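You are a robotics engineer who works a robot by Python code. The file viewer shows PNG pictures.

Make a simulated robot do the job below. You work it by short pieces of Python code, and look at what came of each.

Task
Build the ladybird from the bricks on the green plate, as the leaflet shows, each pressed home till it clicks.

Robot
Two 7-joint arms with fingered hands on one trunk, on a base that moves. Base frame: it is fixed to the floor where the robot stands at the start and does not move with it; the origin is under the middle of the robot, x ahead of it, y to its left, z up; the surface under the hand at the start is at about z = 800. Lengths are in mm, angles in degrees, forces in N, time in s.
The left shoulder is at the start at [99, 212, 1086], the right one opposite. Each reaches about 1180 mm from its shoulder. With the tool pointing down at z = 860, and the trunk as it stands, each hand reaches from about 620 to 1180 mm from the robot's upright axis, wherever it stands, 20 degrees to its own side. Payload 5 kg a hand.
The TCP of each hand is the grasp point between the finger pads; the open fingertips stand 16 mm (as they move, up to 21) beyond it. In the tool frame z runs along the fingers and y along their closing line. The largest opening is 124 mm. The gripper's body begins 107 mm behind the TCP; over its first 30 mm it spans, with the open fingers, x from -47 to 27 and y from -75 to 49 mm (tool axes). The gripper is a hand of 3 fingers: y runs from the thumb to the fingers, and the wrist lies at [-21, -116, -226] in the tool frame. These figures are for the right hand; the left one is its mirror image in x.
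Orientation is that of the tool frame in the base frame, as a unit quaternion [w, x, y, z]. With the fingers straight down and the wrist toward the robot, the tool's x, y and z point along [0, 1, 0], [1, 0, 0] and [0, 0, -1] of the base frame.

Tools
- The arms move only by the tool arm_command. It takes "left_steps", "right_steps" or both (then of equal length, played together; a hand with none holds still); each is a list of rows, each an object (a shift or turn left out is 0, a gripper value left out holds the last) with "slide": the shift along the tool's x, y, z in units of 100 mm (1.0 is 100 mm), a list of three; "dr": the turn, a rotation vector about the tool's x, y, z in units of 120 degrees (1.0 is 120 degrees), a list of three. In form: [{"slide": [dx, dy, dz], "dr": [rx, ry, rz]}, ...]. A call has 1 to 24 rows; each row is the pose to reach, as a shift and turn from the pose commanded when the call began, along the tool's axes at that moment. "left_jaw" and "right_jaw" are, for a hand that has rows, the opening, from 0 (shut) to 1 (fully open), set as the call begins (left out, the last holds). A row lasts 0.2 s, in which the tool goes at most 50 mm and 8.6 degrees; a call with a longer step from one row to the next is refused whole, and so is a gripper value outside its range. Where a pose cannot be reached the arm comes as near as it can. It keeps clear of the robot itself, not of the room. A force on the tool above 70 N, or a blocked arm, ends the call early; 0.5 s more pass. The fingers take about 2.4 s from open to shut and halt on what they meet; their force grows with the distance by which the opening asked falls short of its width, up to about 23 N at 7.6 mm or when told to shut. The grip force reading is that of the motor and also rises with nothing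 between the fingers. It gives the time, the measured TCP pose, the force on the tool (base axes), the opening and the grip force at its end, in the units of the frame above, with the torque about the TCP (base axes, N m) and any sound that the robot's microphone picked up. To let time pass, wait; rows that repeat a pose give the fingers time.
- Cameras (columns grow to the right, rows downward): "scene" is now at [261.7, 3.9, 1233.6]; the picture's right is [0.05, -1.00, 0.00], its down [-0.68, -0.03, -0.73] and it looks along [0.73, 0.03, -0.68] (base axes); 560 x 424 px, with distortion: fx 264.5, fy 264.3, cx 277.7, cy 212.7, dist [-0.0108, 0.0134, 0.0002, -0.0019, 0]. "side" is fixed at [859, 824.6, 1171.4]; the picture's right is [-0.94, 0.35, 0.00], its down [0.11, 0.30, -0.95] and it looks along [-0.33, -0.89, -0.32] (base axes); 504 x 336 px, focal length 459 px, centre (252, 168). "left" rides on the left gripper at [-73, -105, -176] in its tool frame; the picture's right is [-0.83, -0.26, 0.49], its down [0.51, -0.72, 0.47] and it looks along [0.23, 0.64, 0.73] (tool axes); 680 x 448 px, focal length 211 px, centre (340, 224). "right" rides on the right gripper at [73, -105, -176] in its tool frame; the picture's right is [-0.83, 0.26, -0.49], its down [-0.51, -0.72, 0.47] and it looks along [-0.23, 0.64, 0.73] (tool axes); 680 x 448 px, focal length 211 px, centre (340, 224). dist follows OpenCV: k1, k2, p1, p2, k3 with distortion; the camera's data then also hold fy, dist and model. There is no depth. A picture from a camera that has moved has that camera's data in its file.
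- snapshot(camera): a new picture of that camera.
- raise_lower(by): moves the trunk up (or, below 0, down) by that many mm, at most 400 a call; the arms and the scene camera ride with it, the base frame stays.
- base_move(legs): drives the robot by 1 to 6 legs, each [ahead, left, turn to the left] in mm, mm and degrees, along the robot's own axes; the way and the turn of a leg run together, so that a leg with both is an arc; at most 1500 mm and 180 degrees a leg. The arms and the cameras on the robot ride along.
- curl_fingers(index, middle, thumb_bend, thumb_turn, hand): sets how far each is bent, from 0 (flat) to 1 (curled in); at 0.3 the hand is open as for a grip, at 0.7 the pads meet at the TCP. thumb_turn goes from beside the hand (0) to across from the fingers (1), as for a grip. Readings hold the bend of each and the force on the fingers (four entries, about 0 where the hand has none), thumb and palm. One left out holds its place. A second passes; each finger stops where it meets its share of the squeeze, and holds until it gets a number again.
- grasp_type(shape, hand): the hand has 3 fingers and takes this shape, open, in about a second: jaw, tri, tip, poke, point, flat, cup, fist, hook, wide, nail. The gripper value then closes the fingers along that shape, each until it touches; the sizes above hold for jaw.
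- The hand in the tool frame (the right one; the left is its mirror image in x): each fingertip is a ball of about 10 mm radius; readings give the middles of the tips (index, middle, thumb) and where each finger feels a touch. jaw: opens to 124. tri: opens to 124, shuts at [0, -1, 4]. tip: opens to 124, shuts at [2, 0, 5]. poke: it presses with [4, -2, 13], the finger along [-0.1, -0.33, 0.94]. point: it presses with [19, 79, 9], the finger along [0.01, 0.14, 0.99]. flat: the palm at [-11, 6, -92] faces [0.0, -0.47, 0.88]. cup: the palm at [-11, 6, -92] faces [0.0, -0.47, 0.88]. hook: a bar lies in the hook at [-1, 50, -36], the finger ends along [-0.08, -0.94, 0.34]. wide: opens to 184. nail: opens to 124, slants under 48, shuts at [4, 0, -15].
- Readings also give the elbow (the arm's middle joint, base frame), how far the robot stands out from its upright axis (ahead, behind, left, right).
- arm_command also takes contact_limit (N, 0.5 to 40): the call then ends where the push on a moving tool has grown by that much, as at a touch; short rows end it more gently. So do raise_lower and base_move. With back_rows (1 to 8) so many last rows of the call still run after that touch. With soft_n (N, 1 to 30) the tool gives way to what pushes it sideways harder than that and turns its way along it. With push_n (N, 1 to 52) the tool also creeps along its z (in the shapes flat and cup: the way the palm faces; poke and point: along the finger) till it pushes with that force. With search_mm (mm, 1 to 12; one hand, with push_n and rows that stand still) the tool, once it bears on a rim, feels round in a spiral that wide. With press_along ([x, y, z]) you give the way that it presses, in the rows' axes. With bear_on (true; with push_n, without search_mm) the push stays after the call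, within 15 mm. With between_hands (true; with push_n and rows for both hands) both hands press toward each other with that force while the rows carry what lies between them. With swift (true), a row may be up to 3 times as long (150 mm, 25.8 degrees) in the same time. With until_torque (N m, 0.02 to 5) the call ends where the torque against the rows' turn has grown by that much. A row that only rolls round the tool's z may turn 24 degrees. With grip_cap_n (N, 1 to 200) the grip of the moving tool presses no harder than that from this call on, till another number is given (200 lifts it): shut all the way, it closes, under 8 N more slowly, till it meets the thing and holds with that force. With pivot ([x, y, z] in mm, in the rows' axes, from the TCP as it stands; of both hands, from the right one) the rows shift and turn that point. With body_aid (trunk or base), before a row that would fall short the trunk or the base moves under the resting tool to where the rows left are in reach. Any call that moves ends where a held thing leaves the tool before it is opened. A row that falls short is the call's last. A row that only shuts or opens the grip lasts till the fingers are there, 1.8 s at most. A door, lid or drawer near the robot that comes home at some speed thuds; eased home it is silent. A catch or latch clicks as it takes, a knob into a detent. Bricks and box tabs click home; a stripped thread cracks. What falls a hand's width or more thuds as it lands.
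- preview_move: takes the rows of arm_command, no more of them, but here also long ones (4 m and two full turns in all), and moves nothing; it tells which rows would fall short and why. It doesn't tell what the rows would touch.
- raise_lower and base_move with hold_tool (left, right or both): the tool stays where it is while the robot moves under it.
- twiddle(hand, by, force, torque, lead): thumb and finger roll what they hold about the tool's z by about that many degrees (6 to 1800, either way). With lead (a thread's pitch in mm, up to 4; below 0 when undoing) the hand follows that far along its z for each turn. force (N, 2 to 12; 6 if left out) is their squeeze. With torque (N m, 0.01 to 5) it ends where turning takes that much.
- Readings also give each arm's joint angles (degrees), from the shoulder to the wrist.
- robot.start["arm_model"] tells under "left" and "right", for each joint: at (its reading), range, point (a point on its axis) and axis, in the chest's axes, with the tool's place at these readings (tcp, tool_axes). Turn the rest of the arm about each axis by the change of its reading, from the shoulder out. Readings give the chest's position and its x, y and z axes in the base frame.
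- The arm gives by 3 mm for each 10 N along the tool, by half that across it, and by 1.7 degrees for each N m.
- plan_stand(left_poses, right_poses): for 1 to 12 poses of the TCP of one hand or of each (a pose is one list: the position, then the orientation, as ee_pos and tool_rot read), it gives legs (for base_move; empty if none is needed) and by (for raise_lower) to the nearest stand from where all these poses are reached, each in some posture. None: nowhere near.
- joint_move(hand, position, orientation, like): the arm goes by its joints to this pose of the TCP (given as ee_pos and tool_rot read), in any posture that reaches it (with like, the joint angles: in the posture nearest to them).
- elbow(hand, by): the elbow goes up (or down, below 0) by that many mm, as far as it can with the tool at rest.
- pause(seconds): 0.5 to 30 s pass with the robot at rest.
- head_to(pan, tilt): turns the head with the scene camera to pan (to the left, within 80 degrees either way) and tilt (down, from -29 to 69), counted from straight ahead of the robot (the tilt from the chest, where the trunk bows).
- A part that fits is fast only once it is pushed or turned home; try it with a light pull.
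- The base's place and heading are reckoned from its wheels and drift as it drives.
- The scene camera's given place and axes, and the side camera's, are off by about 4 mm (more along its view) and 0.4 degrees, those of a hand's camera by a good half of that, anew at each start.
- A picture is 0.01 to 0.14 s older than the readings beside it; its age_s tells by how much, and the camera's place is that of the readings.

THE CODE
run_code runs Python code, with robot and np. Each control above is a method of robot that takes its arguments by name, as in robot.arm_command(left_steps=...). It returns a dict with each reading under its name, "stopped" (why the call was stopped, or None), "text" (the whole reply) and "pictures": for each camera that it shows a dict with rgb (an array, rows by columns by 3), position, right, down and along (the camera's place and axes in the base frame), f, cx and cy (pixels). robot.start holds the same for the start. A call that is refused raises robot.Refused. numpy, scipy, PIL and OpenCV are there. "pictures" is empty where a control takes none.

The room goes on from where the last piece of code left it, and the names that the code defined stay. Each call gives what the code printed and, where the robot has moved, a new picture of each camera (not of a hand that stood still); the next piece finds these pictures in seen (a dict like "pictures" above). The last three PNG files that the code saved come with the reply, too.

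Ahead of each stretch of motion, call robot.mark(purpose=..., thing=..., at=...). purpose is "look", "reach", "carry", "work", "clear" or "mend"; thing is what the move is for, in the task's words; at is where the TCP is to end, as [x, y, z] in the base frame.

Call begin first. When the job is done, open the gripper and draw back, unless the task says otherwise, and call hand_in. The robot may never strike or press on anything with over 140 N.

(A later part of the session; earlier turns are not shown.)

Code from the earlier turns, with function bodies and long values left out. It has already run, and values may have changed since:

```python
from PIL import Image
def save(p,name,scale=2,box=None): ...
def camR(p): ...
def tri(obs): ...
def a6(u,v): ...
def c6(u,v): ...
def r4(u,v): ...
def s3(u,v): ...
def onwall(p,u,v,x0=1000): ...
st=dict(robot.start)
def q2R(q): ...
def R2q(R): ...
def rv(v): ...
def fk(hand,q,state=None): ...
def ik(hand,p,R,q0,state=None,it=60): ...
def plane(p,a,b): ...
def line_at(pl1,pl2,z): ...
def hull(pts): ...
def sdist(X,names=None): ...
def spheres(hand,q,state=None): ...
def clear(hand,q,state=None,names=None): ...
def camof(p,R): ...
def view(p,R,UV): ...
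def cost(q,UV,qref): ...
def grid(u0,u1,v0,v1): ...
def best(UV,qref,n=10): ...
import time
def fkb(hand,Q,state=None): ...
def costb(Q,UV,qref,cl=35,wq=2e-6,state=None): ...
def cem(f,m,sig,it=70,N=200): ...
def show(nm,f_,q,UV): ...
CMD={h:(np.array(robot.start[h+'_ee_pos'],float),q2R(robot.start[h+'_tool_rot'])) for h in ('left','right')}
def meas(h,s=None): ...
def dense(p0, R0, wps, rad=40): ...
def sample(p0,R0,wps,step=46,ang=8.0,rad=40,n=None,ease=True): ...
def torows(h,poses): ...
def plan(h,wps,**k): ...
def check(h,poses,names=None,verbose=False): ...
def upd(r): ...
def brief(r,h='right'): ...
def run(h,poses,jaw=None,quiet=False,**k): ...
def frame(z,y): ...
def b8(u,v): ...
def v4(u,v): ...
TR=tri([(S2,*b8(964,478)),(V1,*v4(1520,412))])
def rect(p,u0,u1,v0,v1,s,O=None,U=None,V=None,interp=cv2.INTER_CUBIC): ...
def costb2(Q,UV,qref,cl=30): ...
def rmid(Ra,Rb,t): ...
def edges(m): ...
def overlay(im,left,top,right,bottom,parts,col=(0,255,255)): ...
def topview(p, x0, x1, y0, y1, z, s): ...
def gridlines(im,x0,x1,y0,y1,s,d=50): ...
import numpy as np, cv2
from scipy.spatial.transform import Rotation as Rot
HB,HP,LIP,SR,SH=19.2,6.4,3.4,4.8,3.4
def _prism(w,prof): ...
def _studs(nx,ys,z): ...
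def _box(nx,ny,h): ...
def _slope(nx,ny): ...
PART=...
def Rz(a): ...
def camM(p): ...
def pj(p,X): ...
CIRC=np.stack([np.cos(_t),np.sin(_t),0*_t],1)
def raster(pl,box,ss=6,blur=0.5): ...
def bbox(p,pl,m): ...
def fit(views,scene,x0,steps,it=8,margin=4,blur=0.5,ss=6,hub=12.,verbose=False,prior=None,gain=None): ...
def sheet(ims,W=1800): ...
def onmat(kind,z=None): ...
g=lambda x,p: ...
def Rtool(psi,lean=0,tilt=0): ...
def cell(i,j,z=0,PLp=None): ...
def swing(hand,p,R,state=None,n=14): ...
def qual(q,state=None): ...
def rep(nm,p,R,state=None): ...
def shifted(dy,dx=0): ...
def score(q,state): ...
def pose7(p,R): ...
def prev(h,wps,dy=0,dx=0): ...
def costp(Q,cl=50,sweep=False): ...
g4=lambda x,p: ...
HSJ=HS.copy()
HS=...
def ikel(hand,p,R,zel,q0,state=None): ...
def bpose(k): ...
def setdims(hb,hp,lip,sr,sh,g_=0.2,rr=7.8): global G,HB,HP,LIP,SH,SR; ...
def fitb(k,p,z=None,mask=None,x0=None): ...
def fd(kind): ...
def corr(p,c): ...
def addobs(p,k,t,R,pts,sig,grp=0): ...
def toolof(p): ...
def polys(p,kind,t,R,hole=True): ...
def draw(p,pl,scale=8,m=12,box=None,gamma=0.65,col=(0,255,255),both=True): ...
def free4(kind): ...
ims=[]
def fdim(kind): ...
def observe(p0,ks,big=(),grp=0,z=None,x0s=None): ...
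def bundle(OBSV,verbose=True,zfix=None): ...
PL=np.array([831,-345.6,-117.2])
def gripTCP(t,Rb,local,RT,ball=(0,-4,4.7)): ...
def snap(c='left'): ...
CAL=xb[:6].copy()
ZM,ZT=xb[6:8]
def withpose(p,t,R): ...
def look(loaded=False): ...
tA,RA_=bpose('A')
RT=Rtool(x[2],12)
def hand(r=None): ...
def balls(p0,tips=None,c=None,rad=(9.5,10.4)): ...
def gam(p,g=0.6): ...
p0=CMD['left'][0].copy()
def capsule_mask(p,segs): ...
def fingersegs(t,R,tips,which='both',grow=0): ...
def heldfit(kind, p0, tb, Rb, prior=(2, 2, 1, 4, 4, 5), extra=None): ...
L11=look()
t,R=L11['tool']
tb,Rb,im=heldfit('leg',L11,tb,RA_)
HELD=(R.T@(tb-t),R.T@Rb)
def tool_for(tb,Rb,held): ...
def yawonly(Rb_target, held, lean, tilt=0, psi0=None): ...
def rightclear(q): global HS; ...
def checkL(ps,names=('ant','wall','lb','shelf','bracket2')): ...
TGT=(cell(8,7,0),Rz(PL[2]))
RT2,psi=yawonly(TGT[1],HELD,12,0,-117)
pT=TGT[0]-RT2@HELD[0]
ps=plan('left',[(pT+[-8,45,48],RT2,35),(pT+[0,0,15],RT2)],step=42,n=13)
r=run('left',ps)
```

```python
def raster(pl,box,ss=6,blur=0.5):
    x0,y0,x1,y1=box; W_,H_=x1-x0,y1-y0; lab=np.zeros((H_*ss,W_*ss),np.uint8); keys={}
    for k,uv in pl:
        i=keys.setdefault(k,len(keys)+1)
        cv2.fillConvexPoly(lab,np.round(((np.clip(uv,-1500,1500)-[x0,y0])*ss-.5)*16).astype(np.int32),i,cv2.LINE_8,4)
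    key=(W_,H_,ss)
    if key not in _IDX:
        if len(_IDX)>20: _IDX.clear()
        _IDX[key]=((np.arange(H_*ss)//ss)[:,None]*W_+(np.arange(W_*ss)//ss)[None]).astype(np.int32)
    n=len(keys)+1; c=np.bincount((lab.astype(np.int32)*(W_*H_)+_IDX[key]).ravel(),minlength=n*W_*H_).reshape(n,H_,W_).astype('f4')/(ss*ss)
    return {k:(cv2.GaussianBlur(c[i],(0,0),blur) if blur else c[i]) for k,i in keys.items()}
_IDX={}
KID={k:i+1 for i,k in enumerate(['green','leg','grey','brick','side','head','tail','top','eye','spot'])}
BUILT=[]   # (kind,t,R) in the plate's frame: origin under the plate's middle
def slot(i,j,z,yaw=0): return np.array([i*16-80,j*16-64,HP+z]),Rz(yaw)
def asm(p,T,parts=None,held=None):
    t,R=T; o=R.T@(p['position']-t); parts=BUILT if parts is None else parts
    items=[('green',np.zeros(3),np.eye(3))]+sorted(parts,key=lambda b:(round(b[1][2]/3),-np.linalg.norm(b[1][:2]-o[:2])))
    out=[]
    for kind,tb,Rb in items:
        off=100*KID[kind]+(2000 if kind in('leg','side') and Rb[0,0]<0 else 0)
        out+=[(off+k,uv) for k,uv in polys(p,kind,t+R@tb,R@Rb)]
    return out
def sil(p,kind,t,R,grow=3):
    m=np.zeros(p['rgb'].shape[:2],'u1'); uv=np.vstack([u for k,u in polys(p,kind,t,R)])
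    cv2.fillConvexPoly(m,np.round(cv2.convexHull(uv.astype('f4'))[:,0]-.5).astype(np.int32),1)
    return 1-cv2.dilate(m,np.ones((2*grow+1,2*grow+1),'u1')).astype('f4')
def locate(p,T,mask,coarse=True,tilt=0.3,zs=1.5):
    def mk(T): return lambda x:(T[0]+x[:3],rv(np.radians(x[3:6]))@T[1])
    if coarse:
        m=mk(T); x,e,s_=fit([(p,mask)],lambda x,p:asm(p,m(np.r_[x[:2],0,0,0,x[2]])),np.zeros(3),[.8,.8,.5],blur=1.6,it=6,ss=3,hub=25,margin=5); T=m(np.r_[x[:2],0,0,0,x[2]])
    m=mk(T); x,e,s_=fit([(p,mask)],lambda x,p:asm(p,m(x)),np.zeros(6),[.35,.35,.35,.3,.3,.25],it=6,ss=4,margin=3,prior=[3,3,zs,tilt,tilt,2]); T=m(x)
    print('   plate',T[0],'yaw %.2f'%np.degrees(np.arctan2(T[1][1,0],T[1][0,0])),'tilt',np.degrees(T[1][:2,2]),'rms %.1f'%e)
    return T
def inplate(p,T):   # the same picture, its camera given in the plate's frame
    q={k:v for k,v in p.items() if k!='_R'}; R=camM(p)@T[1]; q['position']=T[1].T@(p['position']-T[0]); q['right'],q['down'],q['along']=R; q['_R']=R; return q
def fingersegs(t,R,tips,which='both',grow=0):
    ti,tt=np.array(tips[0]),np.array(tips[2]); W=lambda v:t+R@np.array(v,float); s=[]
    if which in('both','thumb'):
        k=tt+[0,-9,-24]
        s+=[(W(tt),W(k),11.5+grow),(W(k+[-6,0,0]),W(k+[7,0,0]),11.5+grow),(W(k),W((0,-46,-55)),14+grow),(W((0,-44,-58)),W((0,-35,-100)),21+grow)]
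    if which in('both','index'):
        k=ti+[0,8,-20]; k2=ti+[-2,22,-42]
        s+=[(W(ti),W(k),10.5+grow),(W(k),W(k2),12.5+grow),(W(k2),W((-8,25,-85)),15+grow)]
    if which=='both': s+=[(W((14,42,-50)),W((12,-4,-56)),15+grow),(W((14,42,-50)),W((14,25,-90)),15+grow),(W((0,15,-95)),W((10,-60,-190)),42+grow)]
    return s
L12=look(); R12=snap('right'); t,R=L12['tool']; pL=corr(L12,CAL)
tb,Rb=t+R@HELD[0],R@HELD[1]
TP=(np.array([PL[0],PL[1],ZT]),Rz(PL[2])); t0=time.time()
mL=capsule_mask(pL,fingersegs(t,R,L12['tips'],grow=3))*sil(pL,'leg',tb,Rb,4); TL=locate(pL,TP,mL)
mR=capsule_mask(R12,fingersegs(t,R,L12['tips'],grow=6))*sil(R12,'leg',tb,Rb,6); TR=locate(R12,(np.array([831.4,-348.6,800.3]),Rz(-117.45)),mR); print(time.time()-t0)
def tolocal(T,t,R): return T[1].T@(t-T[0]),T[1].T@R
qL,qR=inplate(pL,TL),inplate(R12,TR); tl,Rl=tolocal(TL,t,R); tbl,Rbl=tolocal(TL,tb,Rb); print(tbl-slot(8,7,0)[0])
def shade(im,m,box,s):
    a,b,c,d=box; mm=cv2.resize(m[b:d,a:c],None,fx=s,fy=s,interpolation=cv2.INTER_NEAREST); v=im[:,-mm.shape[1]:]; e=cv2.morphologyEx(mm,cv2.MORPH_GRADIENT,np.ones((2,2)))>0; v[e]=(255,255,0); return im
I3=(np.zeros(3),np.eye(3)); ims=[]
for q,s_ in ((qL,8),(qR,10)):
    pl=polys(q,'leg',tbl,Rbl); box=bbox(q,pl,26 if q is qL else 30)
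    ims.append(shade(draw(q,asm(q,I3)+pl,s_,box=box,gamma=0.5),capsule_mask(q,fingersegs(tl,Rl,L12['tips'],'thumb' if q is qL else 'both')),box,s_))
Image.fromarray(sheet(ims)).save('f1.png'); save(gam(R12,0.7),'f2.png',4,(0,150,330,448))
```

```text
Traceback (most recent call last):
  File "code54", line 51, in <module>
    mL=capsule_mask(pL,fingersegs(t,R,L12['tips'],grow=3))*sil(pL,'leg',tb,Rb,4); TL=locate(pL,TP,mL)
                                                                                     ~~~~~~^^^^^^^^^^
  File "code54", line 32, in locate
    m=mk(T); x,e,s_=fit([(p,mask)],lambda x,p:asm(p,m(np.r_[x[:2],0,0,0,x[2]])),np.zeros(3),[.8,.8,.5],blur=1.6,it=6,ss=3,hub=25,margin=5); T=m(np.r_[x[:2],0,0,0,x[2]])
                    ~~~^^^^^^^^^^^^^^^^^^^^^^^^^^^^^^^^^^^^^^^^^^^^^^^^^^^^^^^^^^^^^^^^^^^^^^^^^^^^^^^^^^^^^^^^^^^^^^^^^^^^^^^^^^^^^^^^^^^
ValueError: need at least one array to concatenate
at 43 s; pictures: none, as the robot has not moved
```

```python
PALM=np.ones((448,680),'u1'); cv2.fillPoly(PALM,[np.array([(0,195),(70,215),(125,192),(200,178),(262,153),(292,160),(305,190),(322,240),(333,290),(305,325),(250,290),(200,330),(130,370),(95,448),(0,448)])],0); PALM=PALM.astype('f4')
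def handmaskL(p,t,R,tips,grow=3): return capsule_mask(p,fingersegs(t,R,tips,'thumb',grow)+fingersegs(t,R,tips,'index',grow))*PALM
mL=handmaskL(pL,t,R,L12['tips'])*sil(pL,'leg',tb,Rb,4); t0=time.time(); TL=locate(pL,TP,mL)
mR=capsule_mask(R12,fingersegs(t,R,L12['tips'],grow=6))*sil(R12,'leg',tb,Rb,6); TR=locate(R12,(np.array([831.4,-348.6,800.3]),Rz(-117.45)),mR); print(time.time()-t0)
def tolocal(T,t,R): return T[1].T@(t-T[0]),T[1].T@R
qL,qR=inplate(pL,TL),inplate(R12,TR); tl,Rl=tolocal(TL,t,R); tbl,Rbl=tolocal(TL,tb,Rb); print(tbl-slot(8,7,0)[0])
def shade(im,m,box,s):
    a,b,c,d=box; mm=cv2.resize(m[b:d,a:c],None,fx=s,fy=s,interpolation=cv2.INTER_NEAREST); v=im[:,-mm.shape[1]:]; e=cv2.morphologyEx(mm,cv2.MORPH_GRADIENT,np.ones((2,2)))>0; v[e]=(255,255,0); return im
I3=(np.zeros(3),np.eye(3)); ims=[]
for q,s_ in ((qL,8),(qR,10)):
    pl=polys(q,'leg',tbl,Rbl); box=bbox(q,pl,26 if q is qL else 30)
    ims.append(shade(draw(q,asm(q,I3)+pl,s_,box=box,gamma=0.5),capsule_mask(q,fingersegs(tl,Rl,L12['tips'],'thumb' if q is qL else 'both')),box,s_))
Image.fromarray(sheet(ims)).save('f1.png'); save(gam(R12,0.7),'f2.png',4,(0,150,330,448))
```

```text
plate [ 830.13 -344.55  799.92] yaw -117.07 tilt [-0.26  0.12] rms 5.9
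   plate [ 831.68 -348.18  800.16] yaw -117.49 tilt [-0.31  0.17] rms 5.4
10.410964012145996
[ 0.22  1.44 16.03]
at 43 s; pictures: f1.png, f2.png
```

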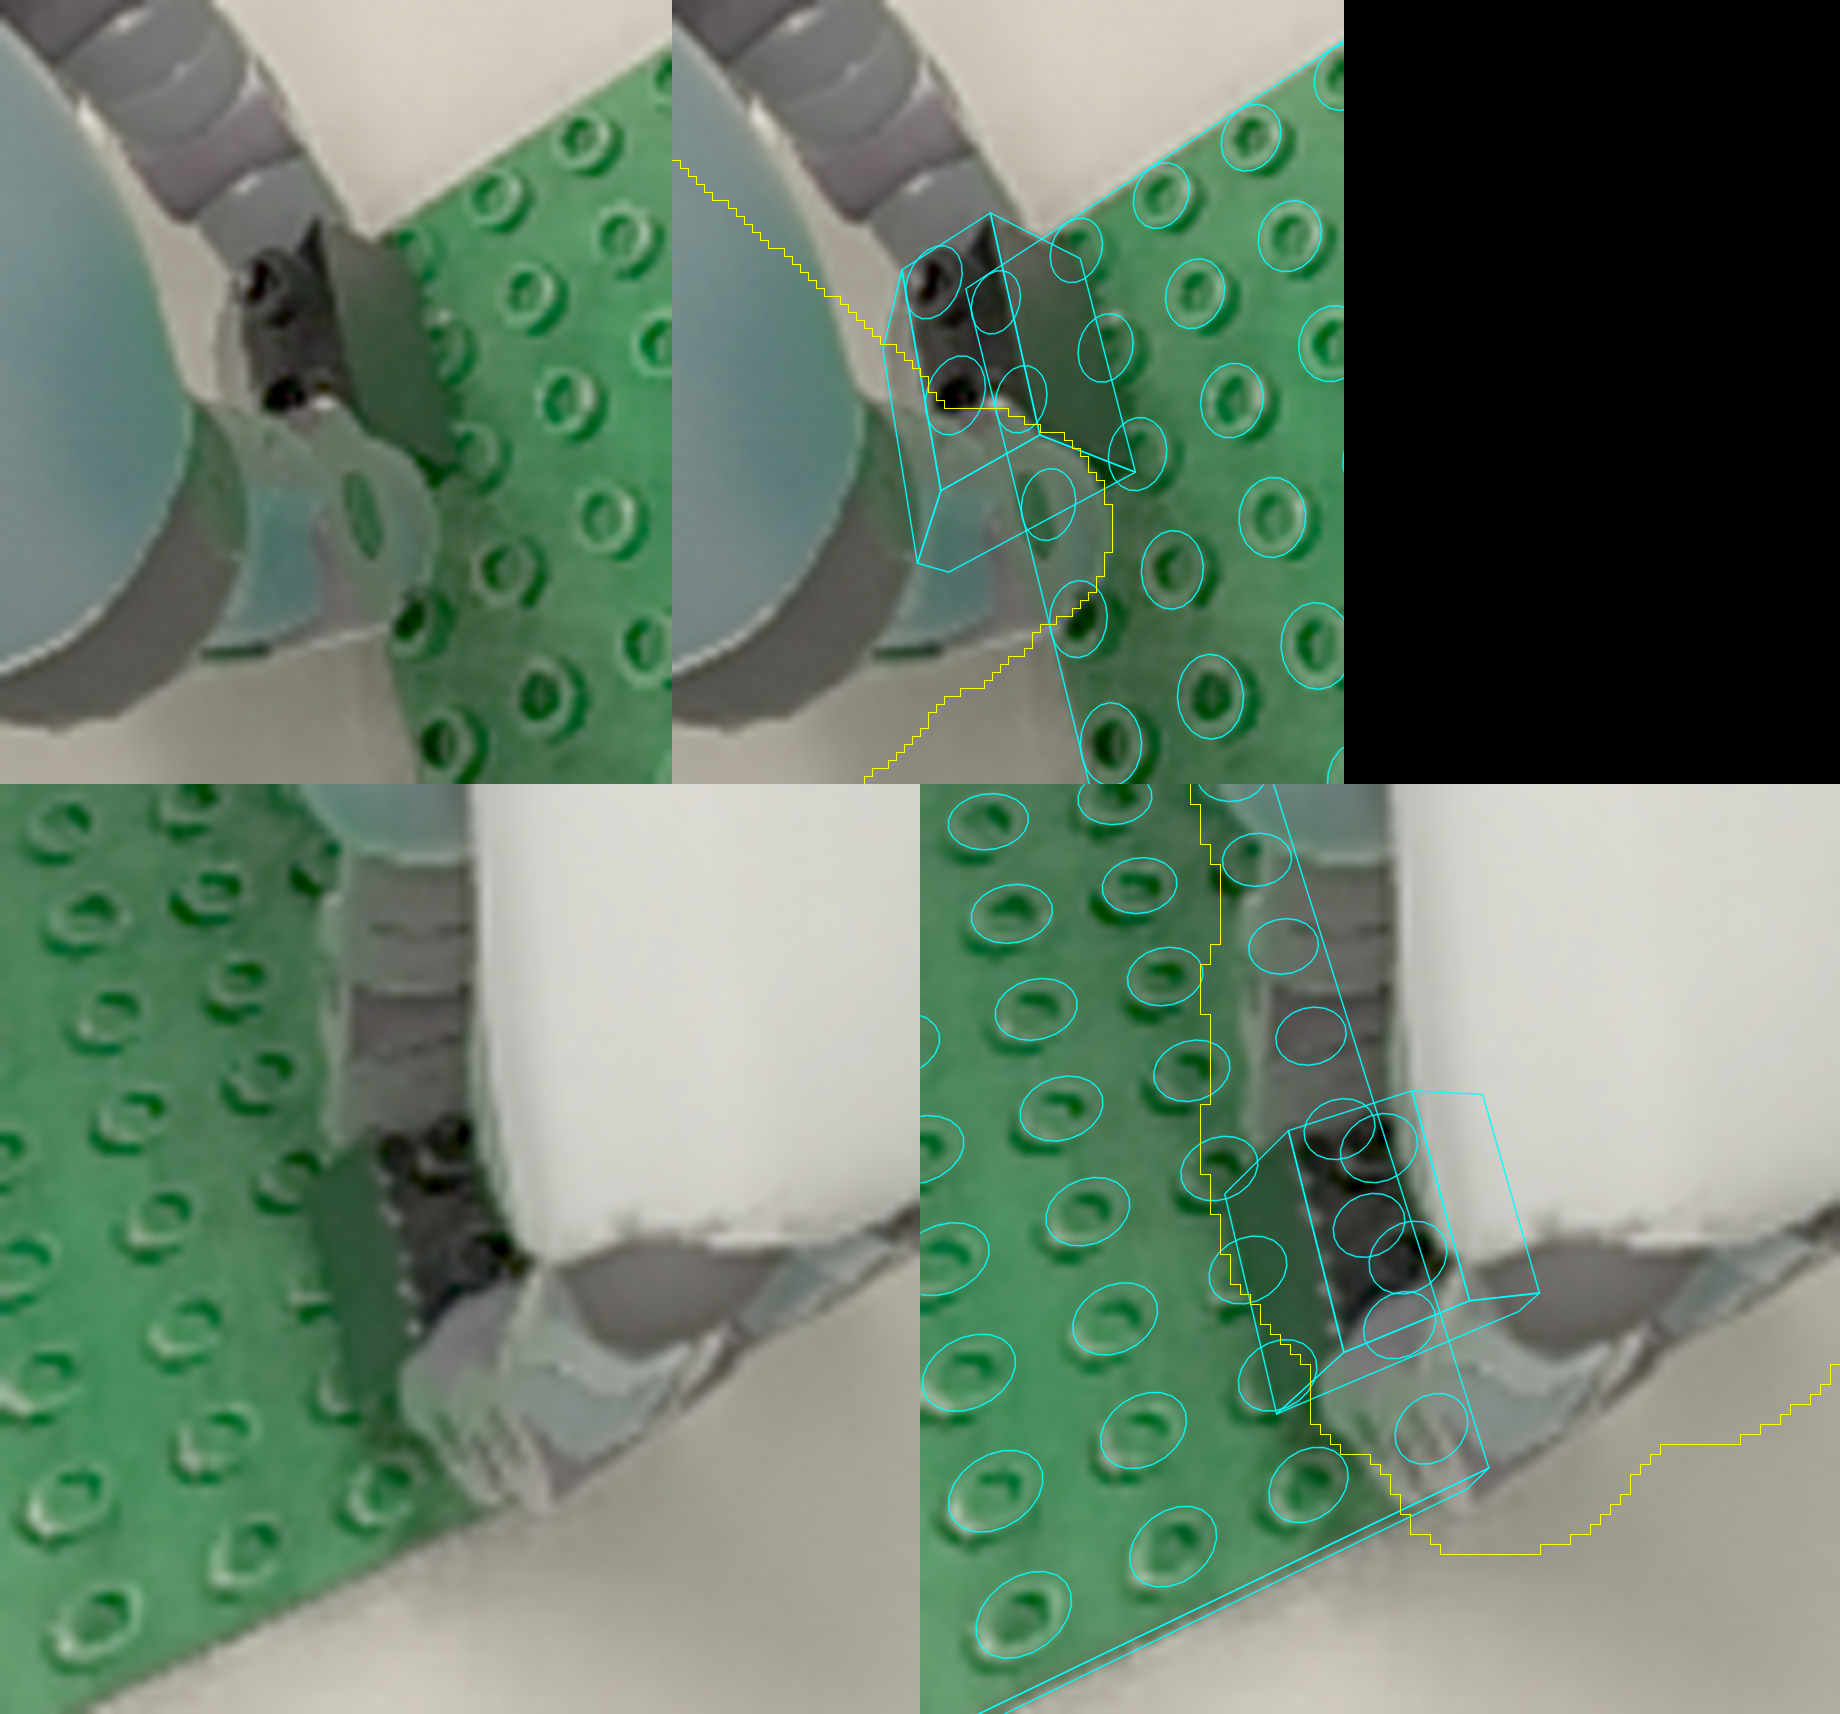

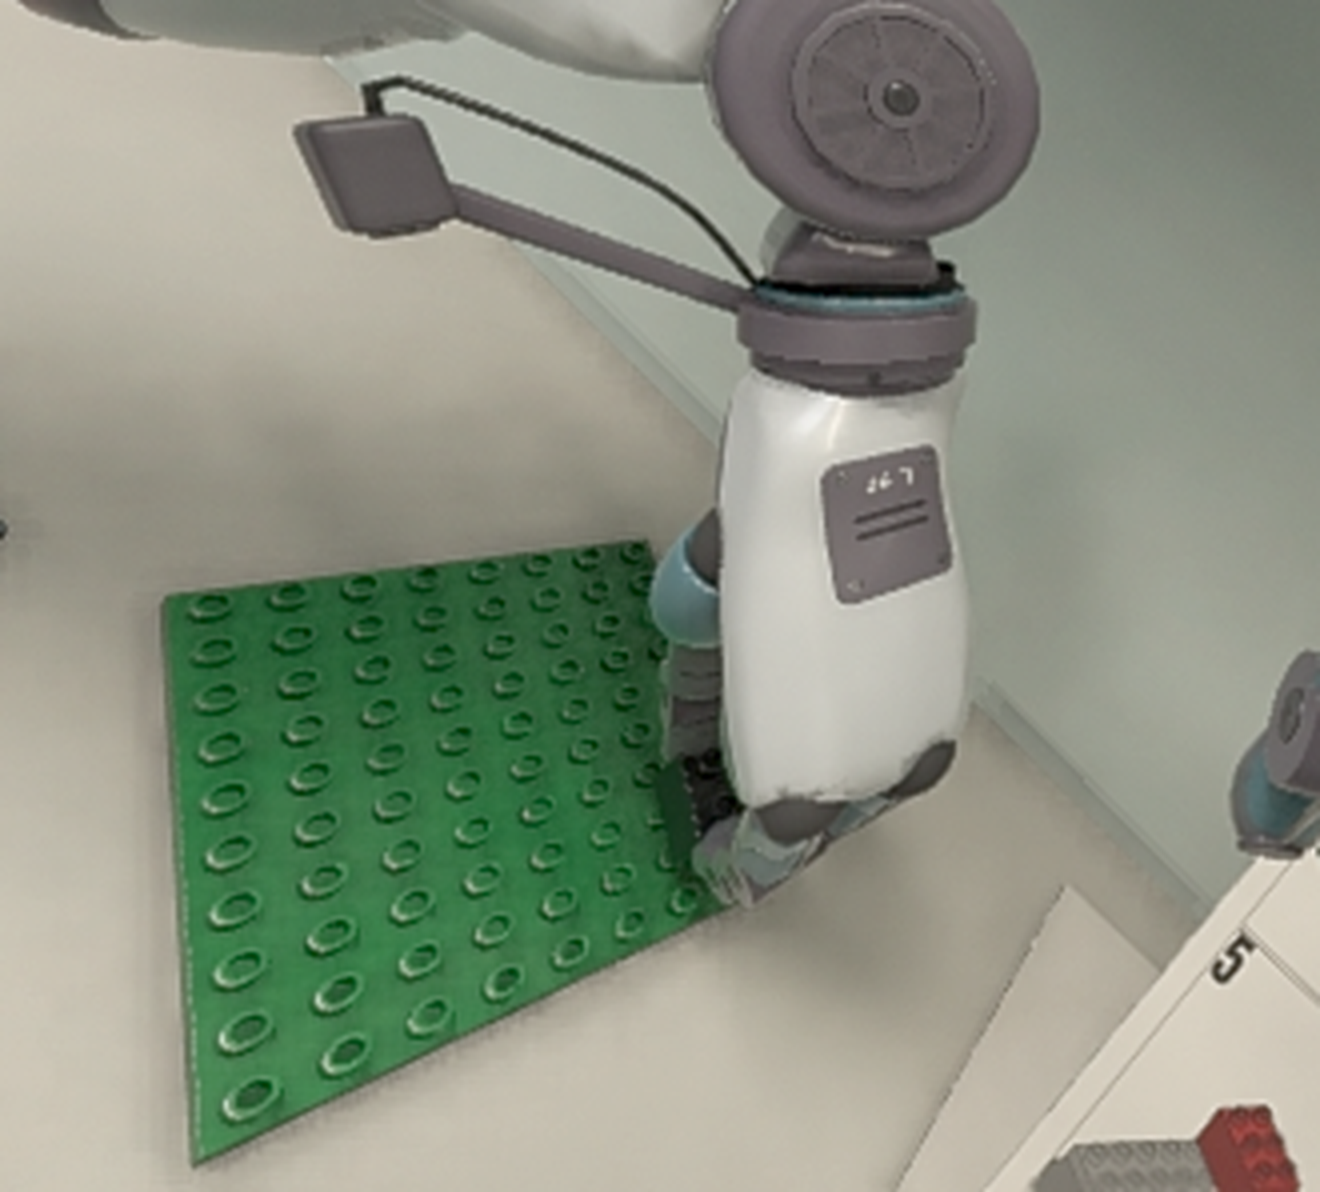

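```python
def fit(views,scene,x0,steps,it=8,margin=4,blur=0.5,ss=6,hub=12.,verbose=False,prior=None,gain=1.3,roi=False):
    x=np.array(x0,float); steps=np.array(steps,float); x0=x.copy()
    for n in range(it):
        JJ=[];rr=[]
        for p,mask in views:
            pl=scene(x,p)
            if roi:
                ys,xs=np.nonzero(mask)
                if len(xs)<20: continue
                box=(max(0,xs.min()-3),max(0,ys.min()-3),min(mask.shape[1],xs.max()+4),min(mask.shape[0],ys.max()+4))
            else: box=bbox(p,pl,margin+2)
            a,b,c,d=box=[int(v) for v in box]
            if c-a<4 or d-b<4: continue
            img=p['rgb'][b:d,a:c].astype('f4')
            if blur>0.6: img=cv2.GaussianBlur(img,(0,0),np.sqrt(blur**2-0.25))
            cov=raster(pl,box,ss,blur); tot=sum(cov.values())
            w=cv2.dilate((tot>0.5).astype('u1'),cv2.getStructuringElement(cv2.MORPH_ELLIPSE,(2*margin+1,2*margin+1))).astype('f4')
            if mask is not None: w*=mask[b:d,a:c]
            sel=w>0
            if sel.sum()<20: continue
            yy,xx=np.mgrid[-1:1:(d-b)*1j,-1:1:(c-a)*1j]; keys=[k for k in cov if cov[k][sel].sum()>0.3]; xx=xx[sel];yy=yy[sel]
            def design(cov):
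                z=np.zeros(len(xx),'f4'); cs=[cov[k][sel] if k in cov else z for k in keys]; t=sum(cs); bg=1-t
                h=sum([v for k,v in zip(keys,cs) if k>=5000],z)
                return np.stack(cs+[bg,bg*xx,bg*yy,(t-h)*xx,(t-h)*yy,h*xx,h*yy],1).astype(float)
            A=design(cov); Y=img[sel]; ww=w[sel].copy()
            for _ in range(3):
                Aw=A*ww[:,None]; Hh=A.T@Aw+1e-2*np.eye(A.shape[1]); col=np.linalg.solve(Hh,Aw.T@Y)
                res=Y-A@col; e=np.sqrt((res**2).mean(1)); ww=w[sel]/(1+(e/hub)**2)
            Aw=A*ww[:,None]; Hh=A.T@Aw+1e-2*np.eye(A.shape[1]); J=[]
            for k in range(len(x)):
                dx=np.zeros(len(x)); dx[k]=steps[k]
                D=(design(raster(scene(x+dx,p),box,ss,blur))-design(raster(scene(x-dx,p),box,ss,blur)))@col/2
                D-=A@np.linalg.solve(Hh,Aw.T@D); J.append((D*np.sqrt(ww)[:,None]).ravel())
            JJ.append(np.array(J).T); rr.append((res*np.sqrt(ww)[:,None]).ravel())
        J=np.vstack(JJ); r=np.concatenate(rr); H=J.T@J; g=J.T@r; s2=(r**2).mean()*12
        if prior is not None:
            pw=s2*(steps/np.array(prior))**2; H=H+np.diag(pw); g=g-pw*(x-x0)/steps
        dx=np.linalg.solve(H+1e-6*np.eye(len(x)),g)*gain; mx=np.abs(dx).max()
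        if mx>6: dx*=6/mx
        x+=dx*steps
        if verbose: print(n,x,np.sqrt((r**2).mean()))
        if mx<0.05: break
    return x,np.sqrt((r**2).mean()),np.sqrt(np.diag(np.linalg.inv(H+1e-6*np.eye(len(x))))*s2)*steps
def handlike(p):
    im=p['rgb'].astype(int); R_,G_,B_=im[...,0],im[...,1],im[...,2]; mx=im.max(-1)
    return ~((mx<32)|((G_>1.45*R_)&(G_>1.25*B_))|((R_>1.6*G_)&(R_>1.6*B_)))
def occl(q,tl,Rl,tips,left,kind=None):
    ti,tt=np.array(tips[0]),np.array(tips[2]); W=lambda v:tl+Rl@np.array(v,float)
    if left: return capsule_mask(q,fingersegs(tl,Rl,tips,'thumb')+[(W(ti+[0,1,-3]),W(ti+[0,4,-10]),7.)])*PALM
    g=capsule_mask(q,fingersegs(tl,Rl,tips,grow=3))
    return 1-cv2.dilate(((g==0)&handlike(q)).astype('u1'),np.ones((3,3),'u1')).astype('f4')
def eul(R): return np.degrees(Rot.from_matrix(R).as_rotvec())
def partfit(kind,qs,masks,tb,Rb,prior=(1.5,1.5,1,3,3,3),show=True,coarse=True,name='f1.png',parts=None):
    c=np.array([0,0,PART[kind]['h']*0.6]); ims=[]
    for blur,mg,pr in ((1.1,4,1),(0.5,3,0.8))[0 if coarse else 1:]:
        def pose(x,tb=tb,Rb=Rb):
            Rn=rv(np.radians(x[3:6]))@Rb; return tb+x[:3]+Rb@c-Rn@c,Rn
        vs=[]; bg={}
        for q,m in zip(qs,masks):
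            m=m*(1-sil(q,kind,tb,Rb,mg)); vs.append((q,m)); a,b,c_,d=bbox(q,polys(q,kind,tb,Rb),mg+6)
            bg[id(q)]=[(k,u) for k,u in asm(q,I3,parts) if u[:,0].max()>a and u[:,0].min()<c_ and u[:,1].max()>b and u[:,1].min()<d]
        f=lambda x,q: bg[id(q)]+[(5000+k,u) for k,u in polys(q,kind,*pose(x))]
        x,e,s_=fit(vs,f,np.zeros(6),[.35,.35,.35,.9,.9,.9],blur=blur,it=10,prior=np.array(prior)*pr,roi=True,margin=6,hub=10); tb,Rb=pose(x)
    if show:
        for q,m in zip(qs,masks):
            pl=polys(q,kind,tb,Rb); box=bbox(q,pl,12); s=int(max(3,min(10,440//max(box[2]-box[0],box[3]-box[1])))); ims.append(shade(draw(q,pl,s,box=box,gamma=0.5),m,box,s))
        Image.fromarray(sheet(ims)).save(name)
    return tb,Rb,s_,e
tips=L12['tips']; mL_,mR_=occl(qL,tl,Rl,tips,True),occl(qR,tl,Rl,tips,False); ts,Rs=slot(8,7,0)
for nm,qs,ms in (('L',[qL],[mL_]),('R',[qR],[mR_]),('LR',[qL,qR],[mL_,mR_])):
    a,b,s_,e=partfit('leg',qs,ms,tbl,Rbl); print(nm,a-ts,eul(b@Rs.T),'+-',s_,round(e,1))
print('prior',tbl-ts,eul(Rbl))
```

```text
L [-0.04  0.99 16.37] [ 0.9   3.15 -0.65] +- [0.35 0.38 0.53 0.59 0.65 0.67] 4.3
R [-0.22  0.76 16.47] [1.04 2.46 0.28] +- [0.29 0.38 0.66 0.84 0.92 0.96] 3.7
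LR [-0.24  0.69 16.63] [ 0.82  3.14 -0.18] +- [0.14 0.16 0.22 0.46 0.56 0.55] 4.1
prior [ 0.22  1.44 16.03] [ 1.33  3.19 -0.42]
at 43 s; pictures: f1.png
```

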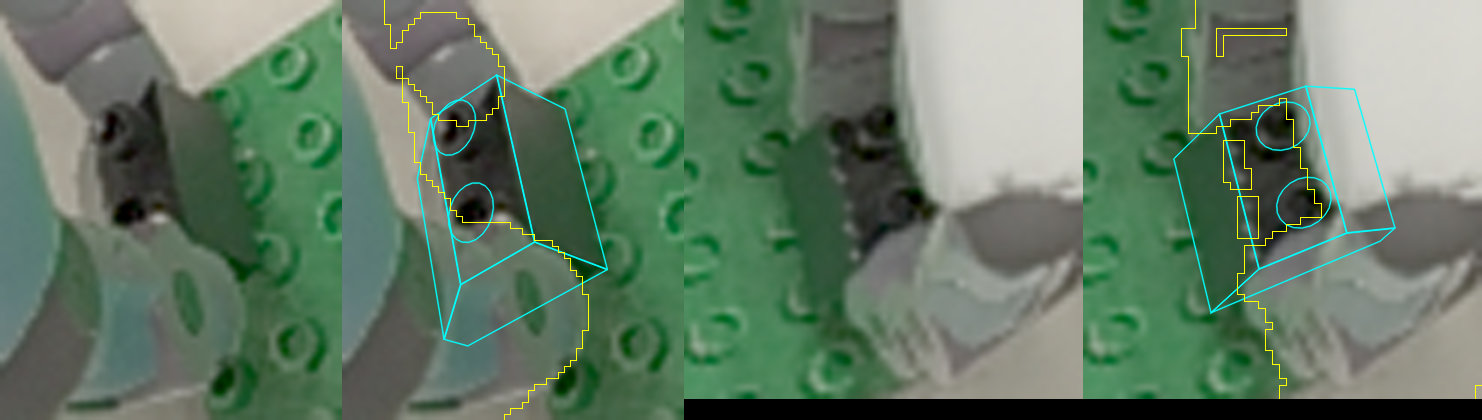

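```python
tbl,Rbl=a,b
def home_pose(T,tl,Rl,tbl,Rbl,ts,Rs,frac=(1,1,1)):
    # commanded tool pose that takes the part from its seen pose to its slot
    dR=rv(np.radians(eul(Rs@Rbl.T)*np.array(frac))); t2=ts+dR@(tl-tbl); R2=dR@Rl
    pc,Rc=CMD['left']; Rw=Rz(np.degrees(np.arctan2(T[1][1,0],T[1][0,0])))
    return pc+Rw@(t2-tl),Rw@dR@Rw.T@Rc
pHm,RHm=home_pose(TL,tl,Rl,tbl,Rbl,ts,Rs); print(pHm,CMD['left'][0])
robot.mark(purpose='work',thing='black slope brick (leg 1)',at=pHm.tolist())
def down(zs,**k):
    p0,R0=CMD['left']; n=len(zs); ps=[]
    for i,z in enumerate(zs):
        f=min(1,(i+1)/2); ps.append((np.r_[p0[:2]+(pHm[:2]-p0[:2])*f,pHm[2]+z],rmid(R0,RHm,f)))
    r=run('left',ps,**k); hand(r); print('  above home',(meas('left')[0]-pHm)); return r
r=down([13,9.5,7,5.5,4,2.5,2.5,2.5])
```

```text
[ 843.63 -409.58  825.79] [ 843.63 -410.46  842.12]
t 45.1 left p [ 842.5 -409.6  829. ] err [-1.13 -0.02  0.71] rot err [0.08 0.26 0.14] F [0.2, 0.1, 2.0] M [0.01, -0.06, -0.03] w 13.3 g 6.0 
   q [122.0, 4.6, -87.6, 57.2, 118.4, -63.0, -72.0] elb [577.9, 46.6, 1055.4] stopped None ["left joints allow a turn about the tool's z of: [50.0, -40.0]"]
  tips [-2.4, 16.3, 6.3] [1.2, -25.1, 3.6] touch [[-2.4, 11.9, 6.4], None, [-0.5, -20.1, 5.1]] ff [9.2, 0.0, 0.1, 0.1, 9.7, 0.1] meanF [0.18, 0.46, 2.17]
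  above home [-1.13 -0.02  3.21]
at 45 s; pictures: scene, left, side
```

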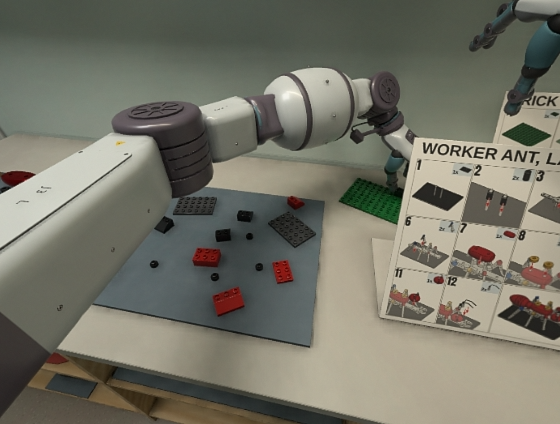

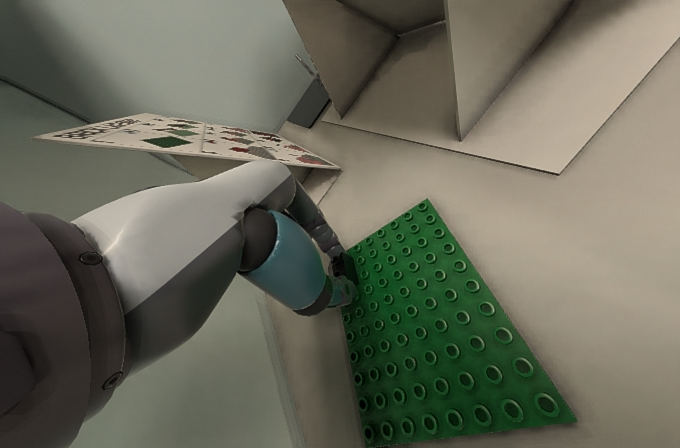

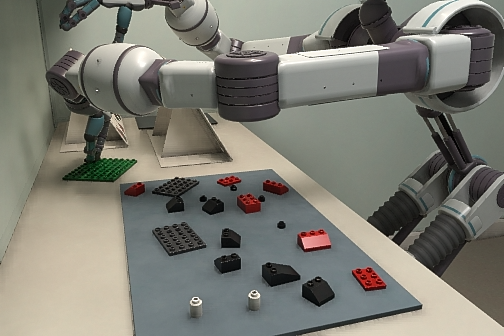

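```python
def measure(kind,guess=None,loaded=False,coarse=False,useR=True,prior=(1.5,1.5,1.2,3,3,3),holding=True,coarseT=False):
    global TL,TR,qL,qR,tl,Rl,tbl,Rbl,HELD,Lc,Rc_
    Lc=look(loaded); t,R=Lc['tool']; pL=corr(Lc,CAL); tips=Lc['tips']
    tb,Rb=(t+R@HELD[0],R@HELD[1]) if guess is None else (TL[0]+TL[1]@guess[0],TL[1]@guess[1])
    TL=locate(pL,TL,handmaskL(pL,t,R,tips)*sil(pL,kind,tb,Rb,4),coarse=coarseT)
    qL=inplate(pL,TL); tl,Rl=tolocal(TL,t,R); tbl,Rbl=tolocal(TL,tb,Rb) if guess is None else guess
    qs,ms=[qL],[occl(qL,tl,Rl,tips,True)]
    if useR:
        Rc_=snap('right'); q=inplate(Rc_,TR); m=occl(q,tl,Rl,tips,False)*capsule_mask(q,fingersegs(tl,Rl,tips,grow=3))*sil(q,kind,tbl,Rbl,5)
        TR=locate(Rc_,TR,m,coarse=coarseT,tilt=0.4); qR=inplate(Rc_,TR); qs.append(qR); ms.append(occl(qR,tl,Rl,tips,False))
    tbl,Rbl,s_,e=partfit(kind,qs,ms,tbl,Rbl,prior=prior,coarse=coarse or guess is not None)
    if holding: HELD=(Rl.T@(tbl-tl),Rl.T@Rbl)
    print('part offset',tbl-ts,'rot',eul(Rbl@Rs.T),'+-',s_,'rms',round(e,1))
HELD=(Rl.T@(tbl-tl),Rl.T@Rbl); print(HELD[0])
measure('leg',loaded=True); print(HELD[0])
```

```text
[ 2.52 -3.94 20.1 ]
   plate [ 829.42 -344.85  799.55] yaw -116.94 tilt [ 0.06 -0.04] rms 6.3
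   plate [ 831.73 -348.11  799.99] yaw -117.46 tilt [-0.35  0.06] rms 5.4
part offset [ 0.56 -0.13  3.92] rot [ 1.33 -0.08 -0.65] +- [0.17 0.15 0.24 0.37 0.48 0.44] rms 3.6
[ 3.28 -3.84 20.06]
at 45 s; pictures: f1.png
```

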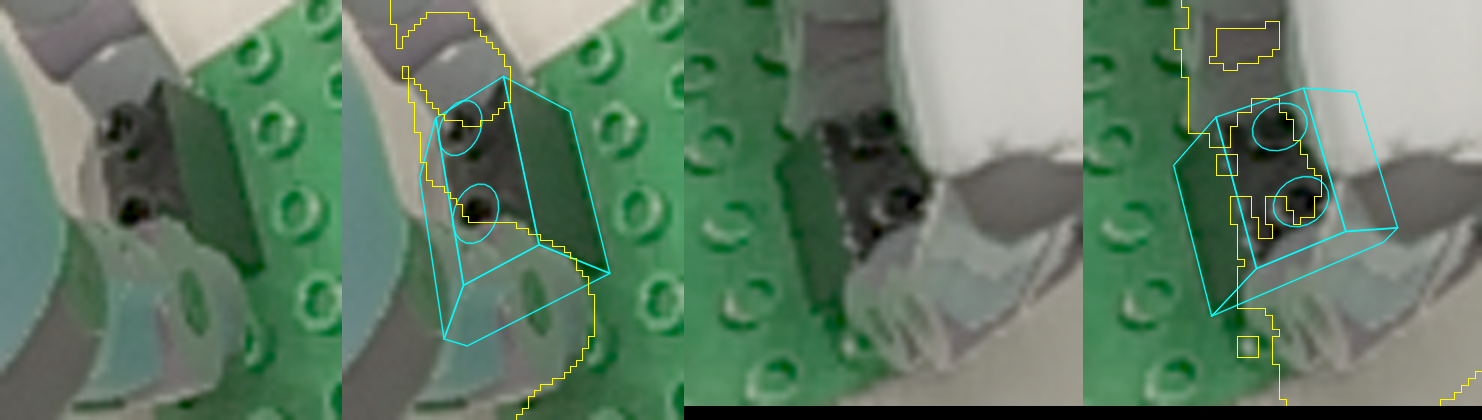

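```python
pHm[:2]+=(Rz(-117)@np.array([-0.4,0.2,0]))[:2]
r=down([1.5,0.3,-1,-2.2,-3,-3,-3])
```

```text
t 46.6 left p [ 842.7 -409.5  828.8] err [-1.29 -0.19  6.01] rot err [ 0.24 -0.13  0.04] F [-0.7, 0.4, 11.9] M [0.21, -0.08, 0.01] w 13.1 g 5.8 
   q [122.0, 4.5, -87.5, 57.0, 118.1, -63.1, -72.0] elb [580.2, 45.9, 1054.2] stopped None ["left joints allow a turn about the tool's z of: [50.0, -40.0]"]
  tips [-2.4, 16.3, 6.3] [1.2, -25.1, 3.6] touch [[-2.2, 12.0, 6.4], None, [-1.3, -23.4, 9.2]] ff [9.6, 0.1, 0.0, 0.0, 17.2, 0.0] meanF [-0.91, 0.17, 12.27]
  above home [-1.29 -0.19  3.01]
at 47 s; pictures: scene, side
```

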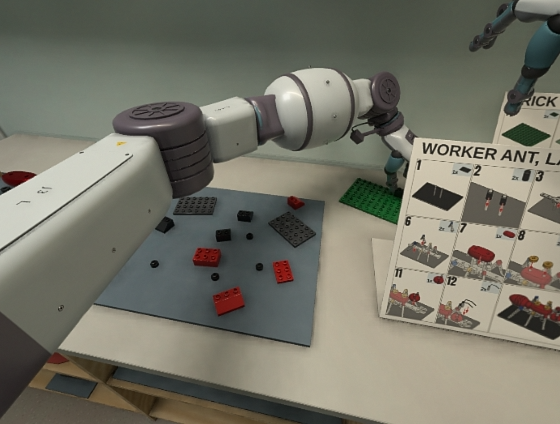

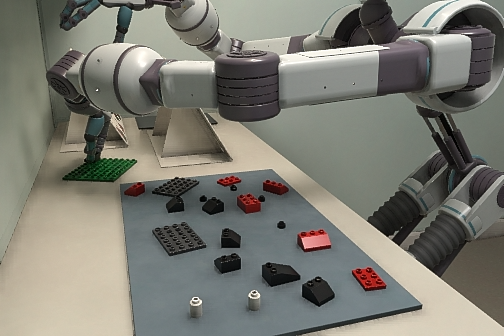

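```python
r=down([0,2,2.8])
r=run('left',[(CMD['left'][0],RHm)]*1,jaw=0.32); hand(r)
```

```text
t 47.3 left p [ 843.9 -408.7  830.6] err [-0.09  0.61  2.01] rot err [0.17 0.13 0.16] F [0.4, 0.7, 1.5] M [0.04, -0.06, 0.0] w 13.1 g 6.0 
   q [122.0, 4.5, -87.3, 57.1, 118.0, -63.2, -71.9] elb [578.4, 43.6, 1054.6] stopped None ["left joints allow a turn about the tool's z of: [50.0, -40.0]"]
  tips [-2.4, 16.3, 6.3] [1.2, -25.1, 3.6] touch [[-2.8, 12.0, 6.3], None, [-1.0, -20.5, 7.2]] ff [8.8, 0.1, 0.0, 0.0, 11.5, 0.0] meanF None
  above home [-0.09  0.61  4.81]
t 49.0 left p [ 843.7 -409.4  829.4] err [-0.29 -0.09  0.81] rot err [0.07 0.14 0.04] F [0.6, -0.3, -0.1] M [0.01, 0.01, -0.01] w 41.3 g 0.1 
   q [121.8, 4.6, -87.2, 57.1, 118.1, -63.2, -72.0] elb [578.3, 44.8, 1054.0] stopped None ["left joints allow a turn about the tool's z of: [50.0, -40.0]"]
  tips [-0.6, 29.6, 5.3] [-0.5, -31.1, 3.0] touch None ff [0.0, 0.0, 0.0, 0.0, 0.0, 0.1] meanF [0.24, -0.14, 1.48]
at 49 s; pictures: scene, left, side
```

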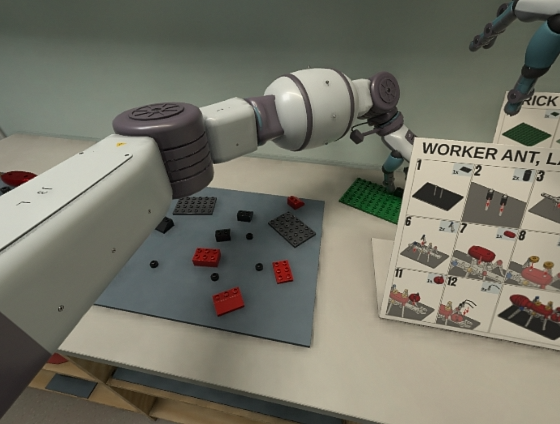

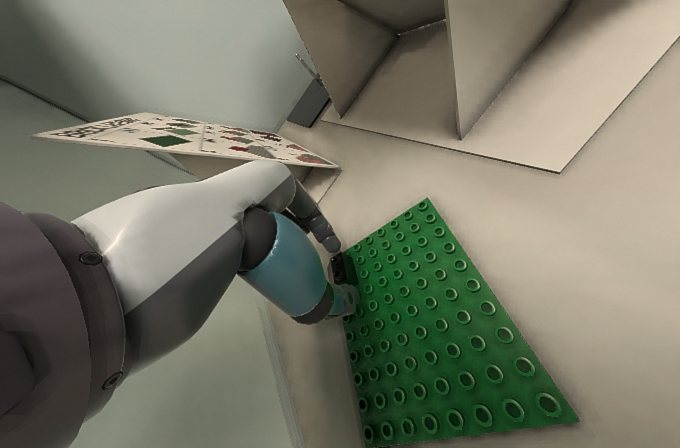

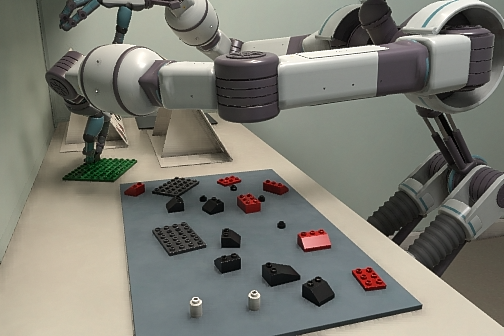

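```python
measure('leg',guess=(tbl,Rbl),holding=False)
```

```text
plate [ 830.19 -344.2   800.21] yaw -116.97 tilt [-0.03  0.05] rms 6.2
   plate [ 830.81 -347.74  801.67] yaw -117.36 tilt [-0.41 -0.01] rms 5.5
part offset [3.09 2.36 0.89] rot [ 1.56 -1.64 -1.2 ] +- [0.17 0.14 0.21 0.36 0.45 0.44] rms 3.9
at 49 s; pictures: f1.png
```

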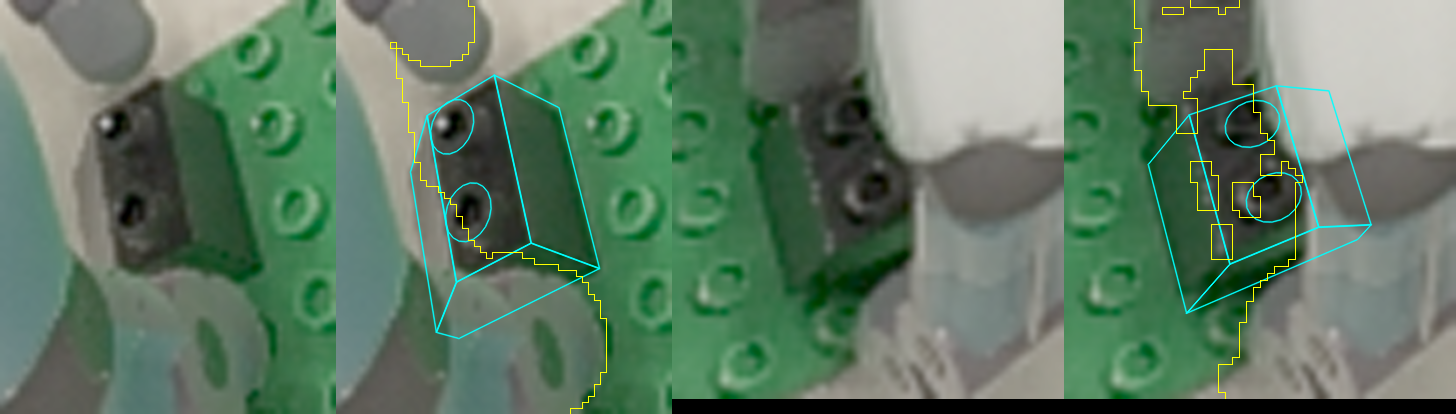

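```python
def occl(q,tl,Rl,tips,left,kind=None):
    ti,tt=np.array(tips[0]),np.array(tips[2]); W=lambda v:tl+Rl@np.array(v,float)
    if left: return capsule_mask(q,fingersegs(tl,Rl,tips,'thumb')+[(W(ti+[0,1,-3]),W(ti+[0,4,-10]),7.)])*PALM
    g=capsule_mask(q,fingersegs(tl,Rl,tips,grow=3))
    h=cv2.morphologyEx(((g==0)&handlike(q)).astype('u1'),cv2.MORPH_OPEN,np.ones((4,4),'u1'))
    return 1-cv2.dilate(h,np.ones((3,3),'u1')).astype('f4')
ms=[occl(qL,tl,Rl,Lc['tips'],True),occl(qR,tl,Rl,Lc['tips'],False)]
d=tbl+[0,0,12]-qL['position']; d/=-d[2]
for dz in (0,2,3.5,5):
    a,b,s_,e=partfit('leg',[qL,qR],ms,tbl-d*dz,Rs,prior=(1.5,1.5,1.2,2,2,3),name=f'g{int(dz)}.png'); print(dz,a-ts,eul(b),round(e,2))
print(tl-ts)
```

```text
0 [3.64 2.97 0.05] [ 1.72 -1.45 -0.8 ] 4.08
2 [3.58 2.94 0.11] [ 1.74 -1.35 -0.85] 4.08
3.5 [3.33 2.75 0.4 ] [ 1.76 -1.21 -0.7 ] 4.06
5 [2.73 2.33 1.  ] [ 1.65 -0.78 -0.43] 4.08
[ 3.87 -6.26 22.02]
at 49 s; pictures: g2.png, g3.png, g5.png
```

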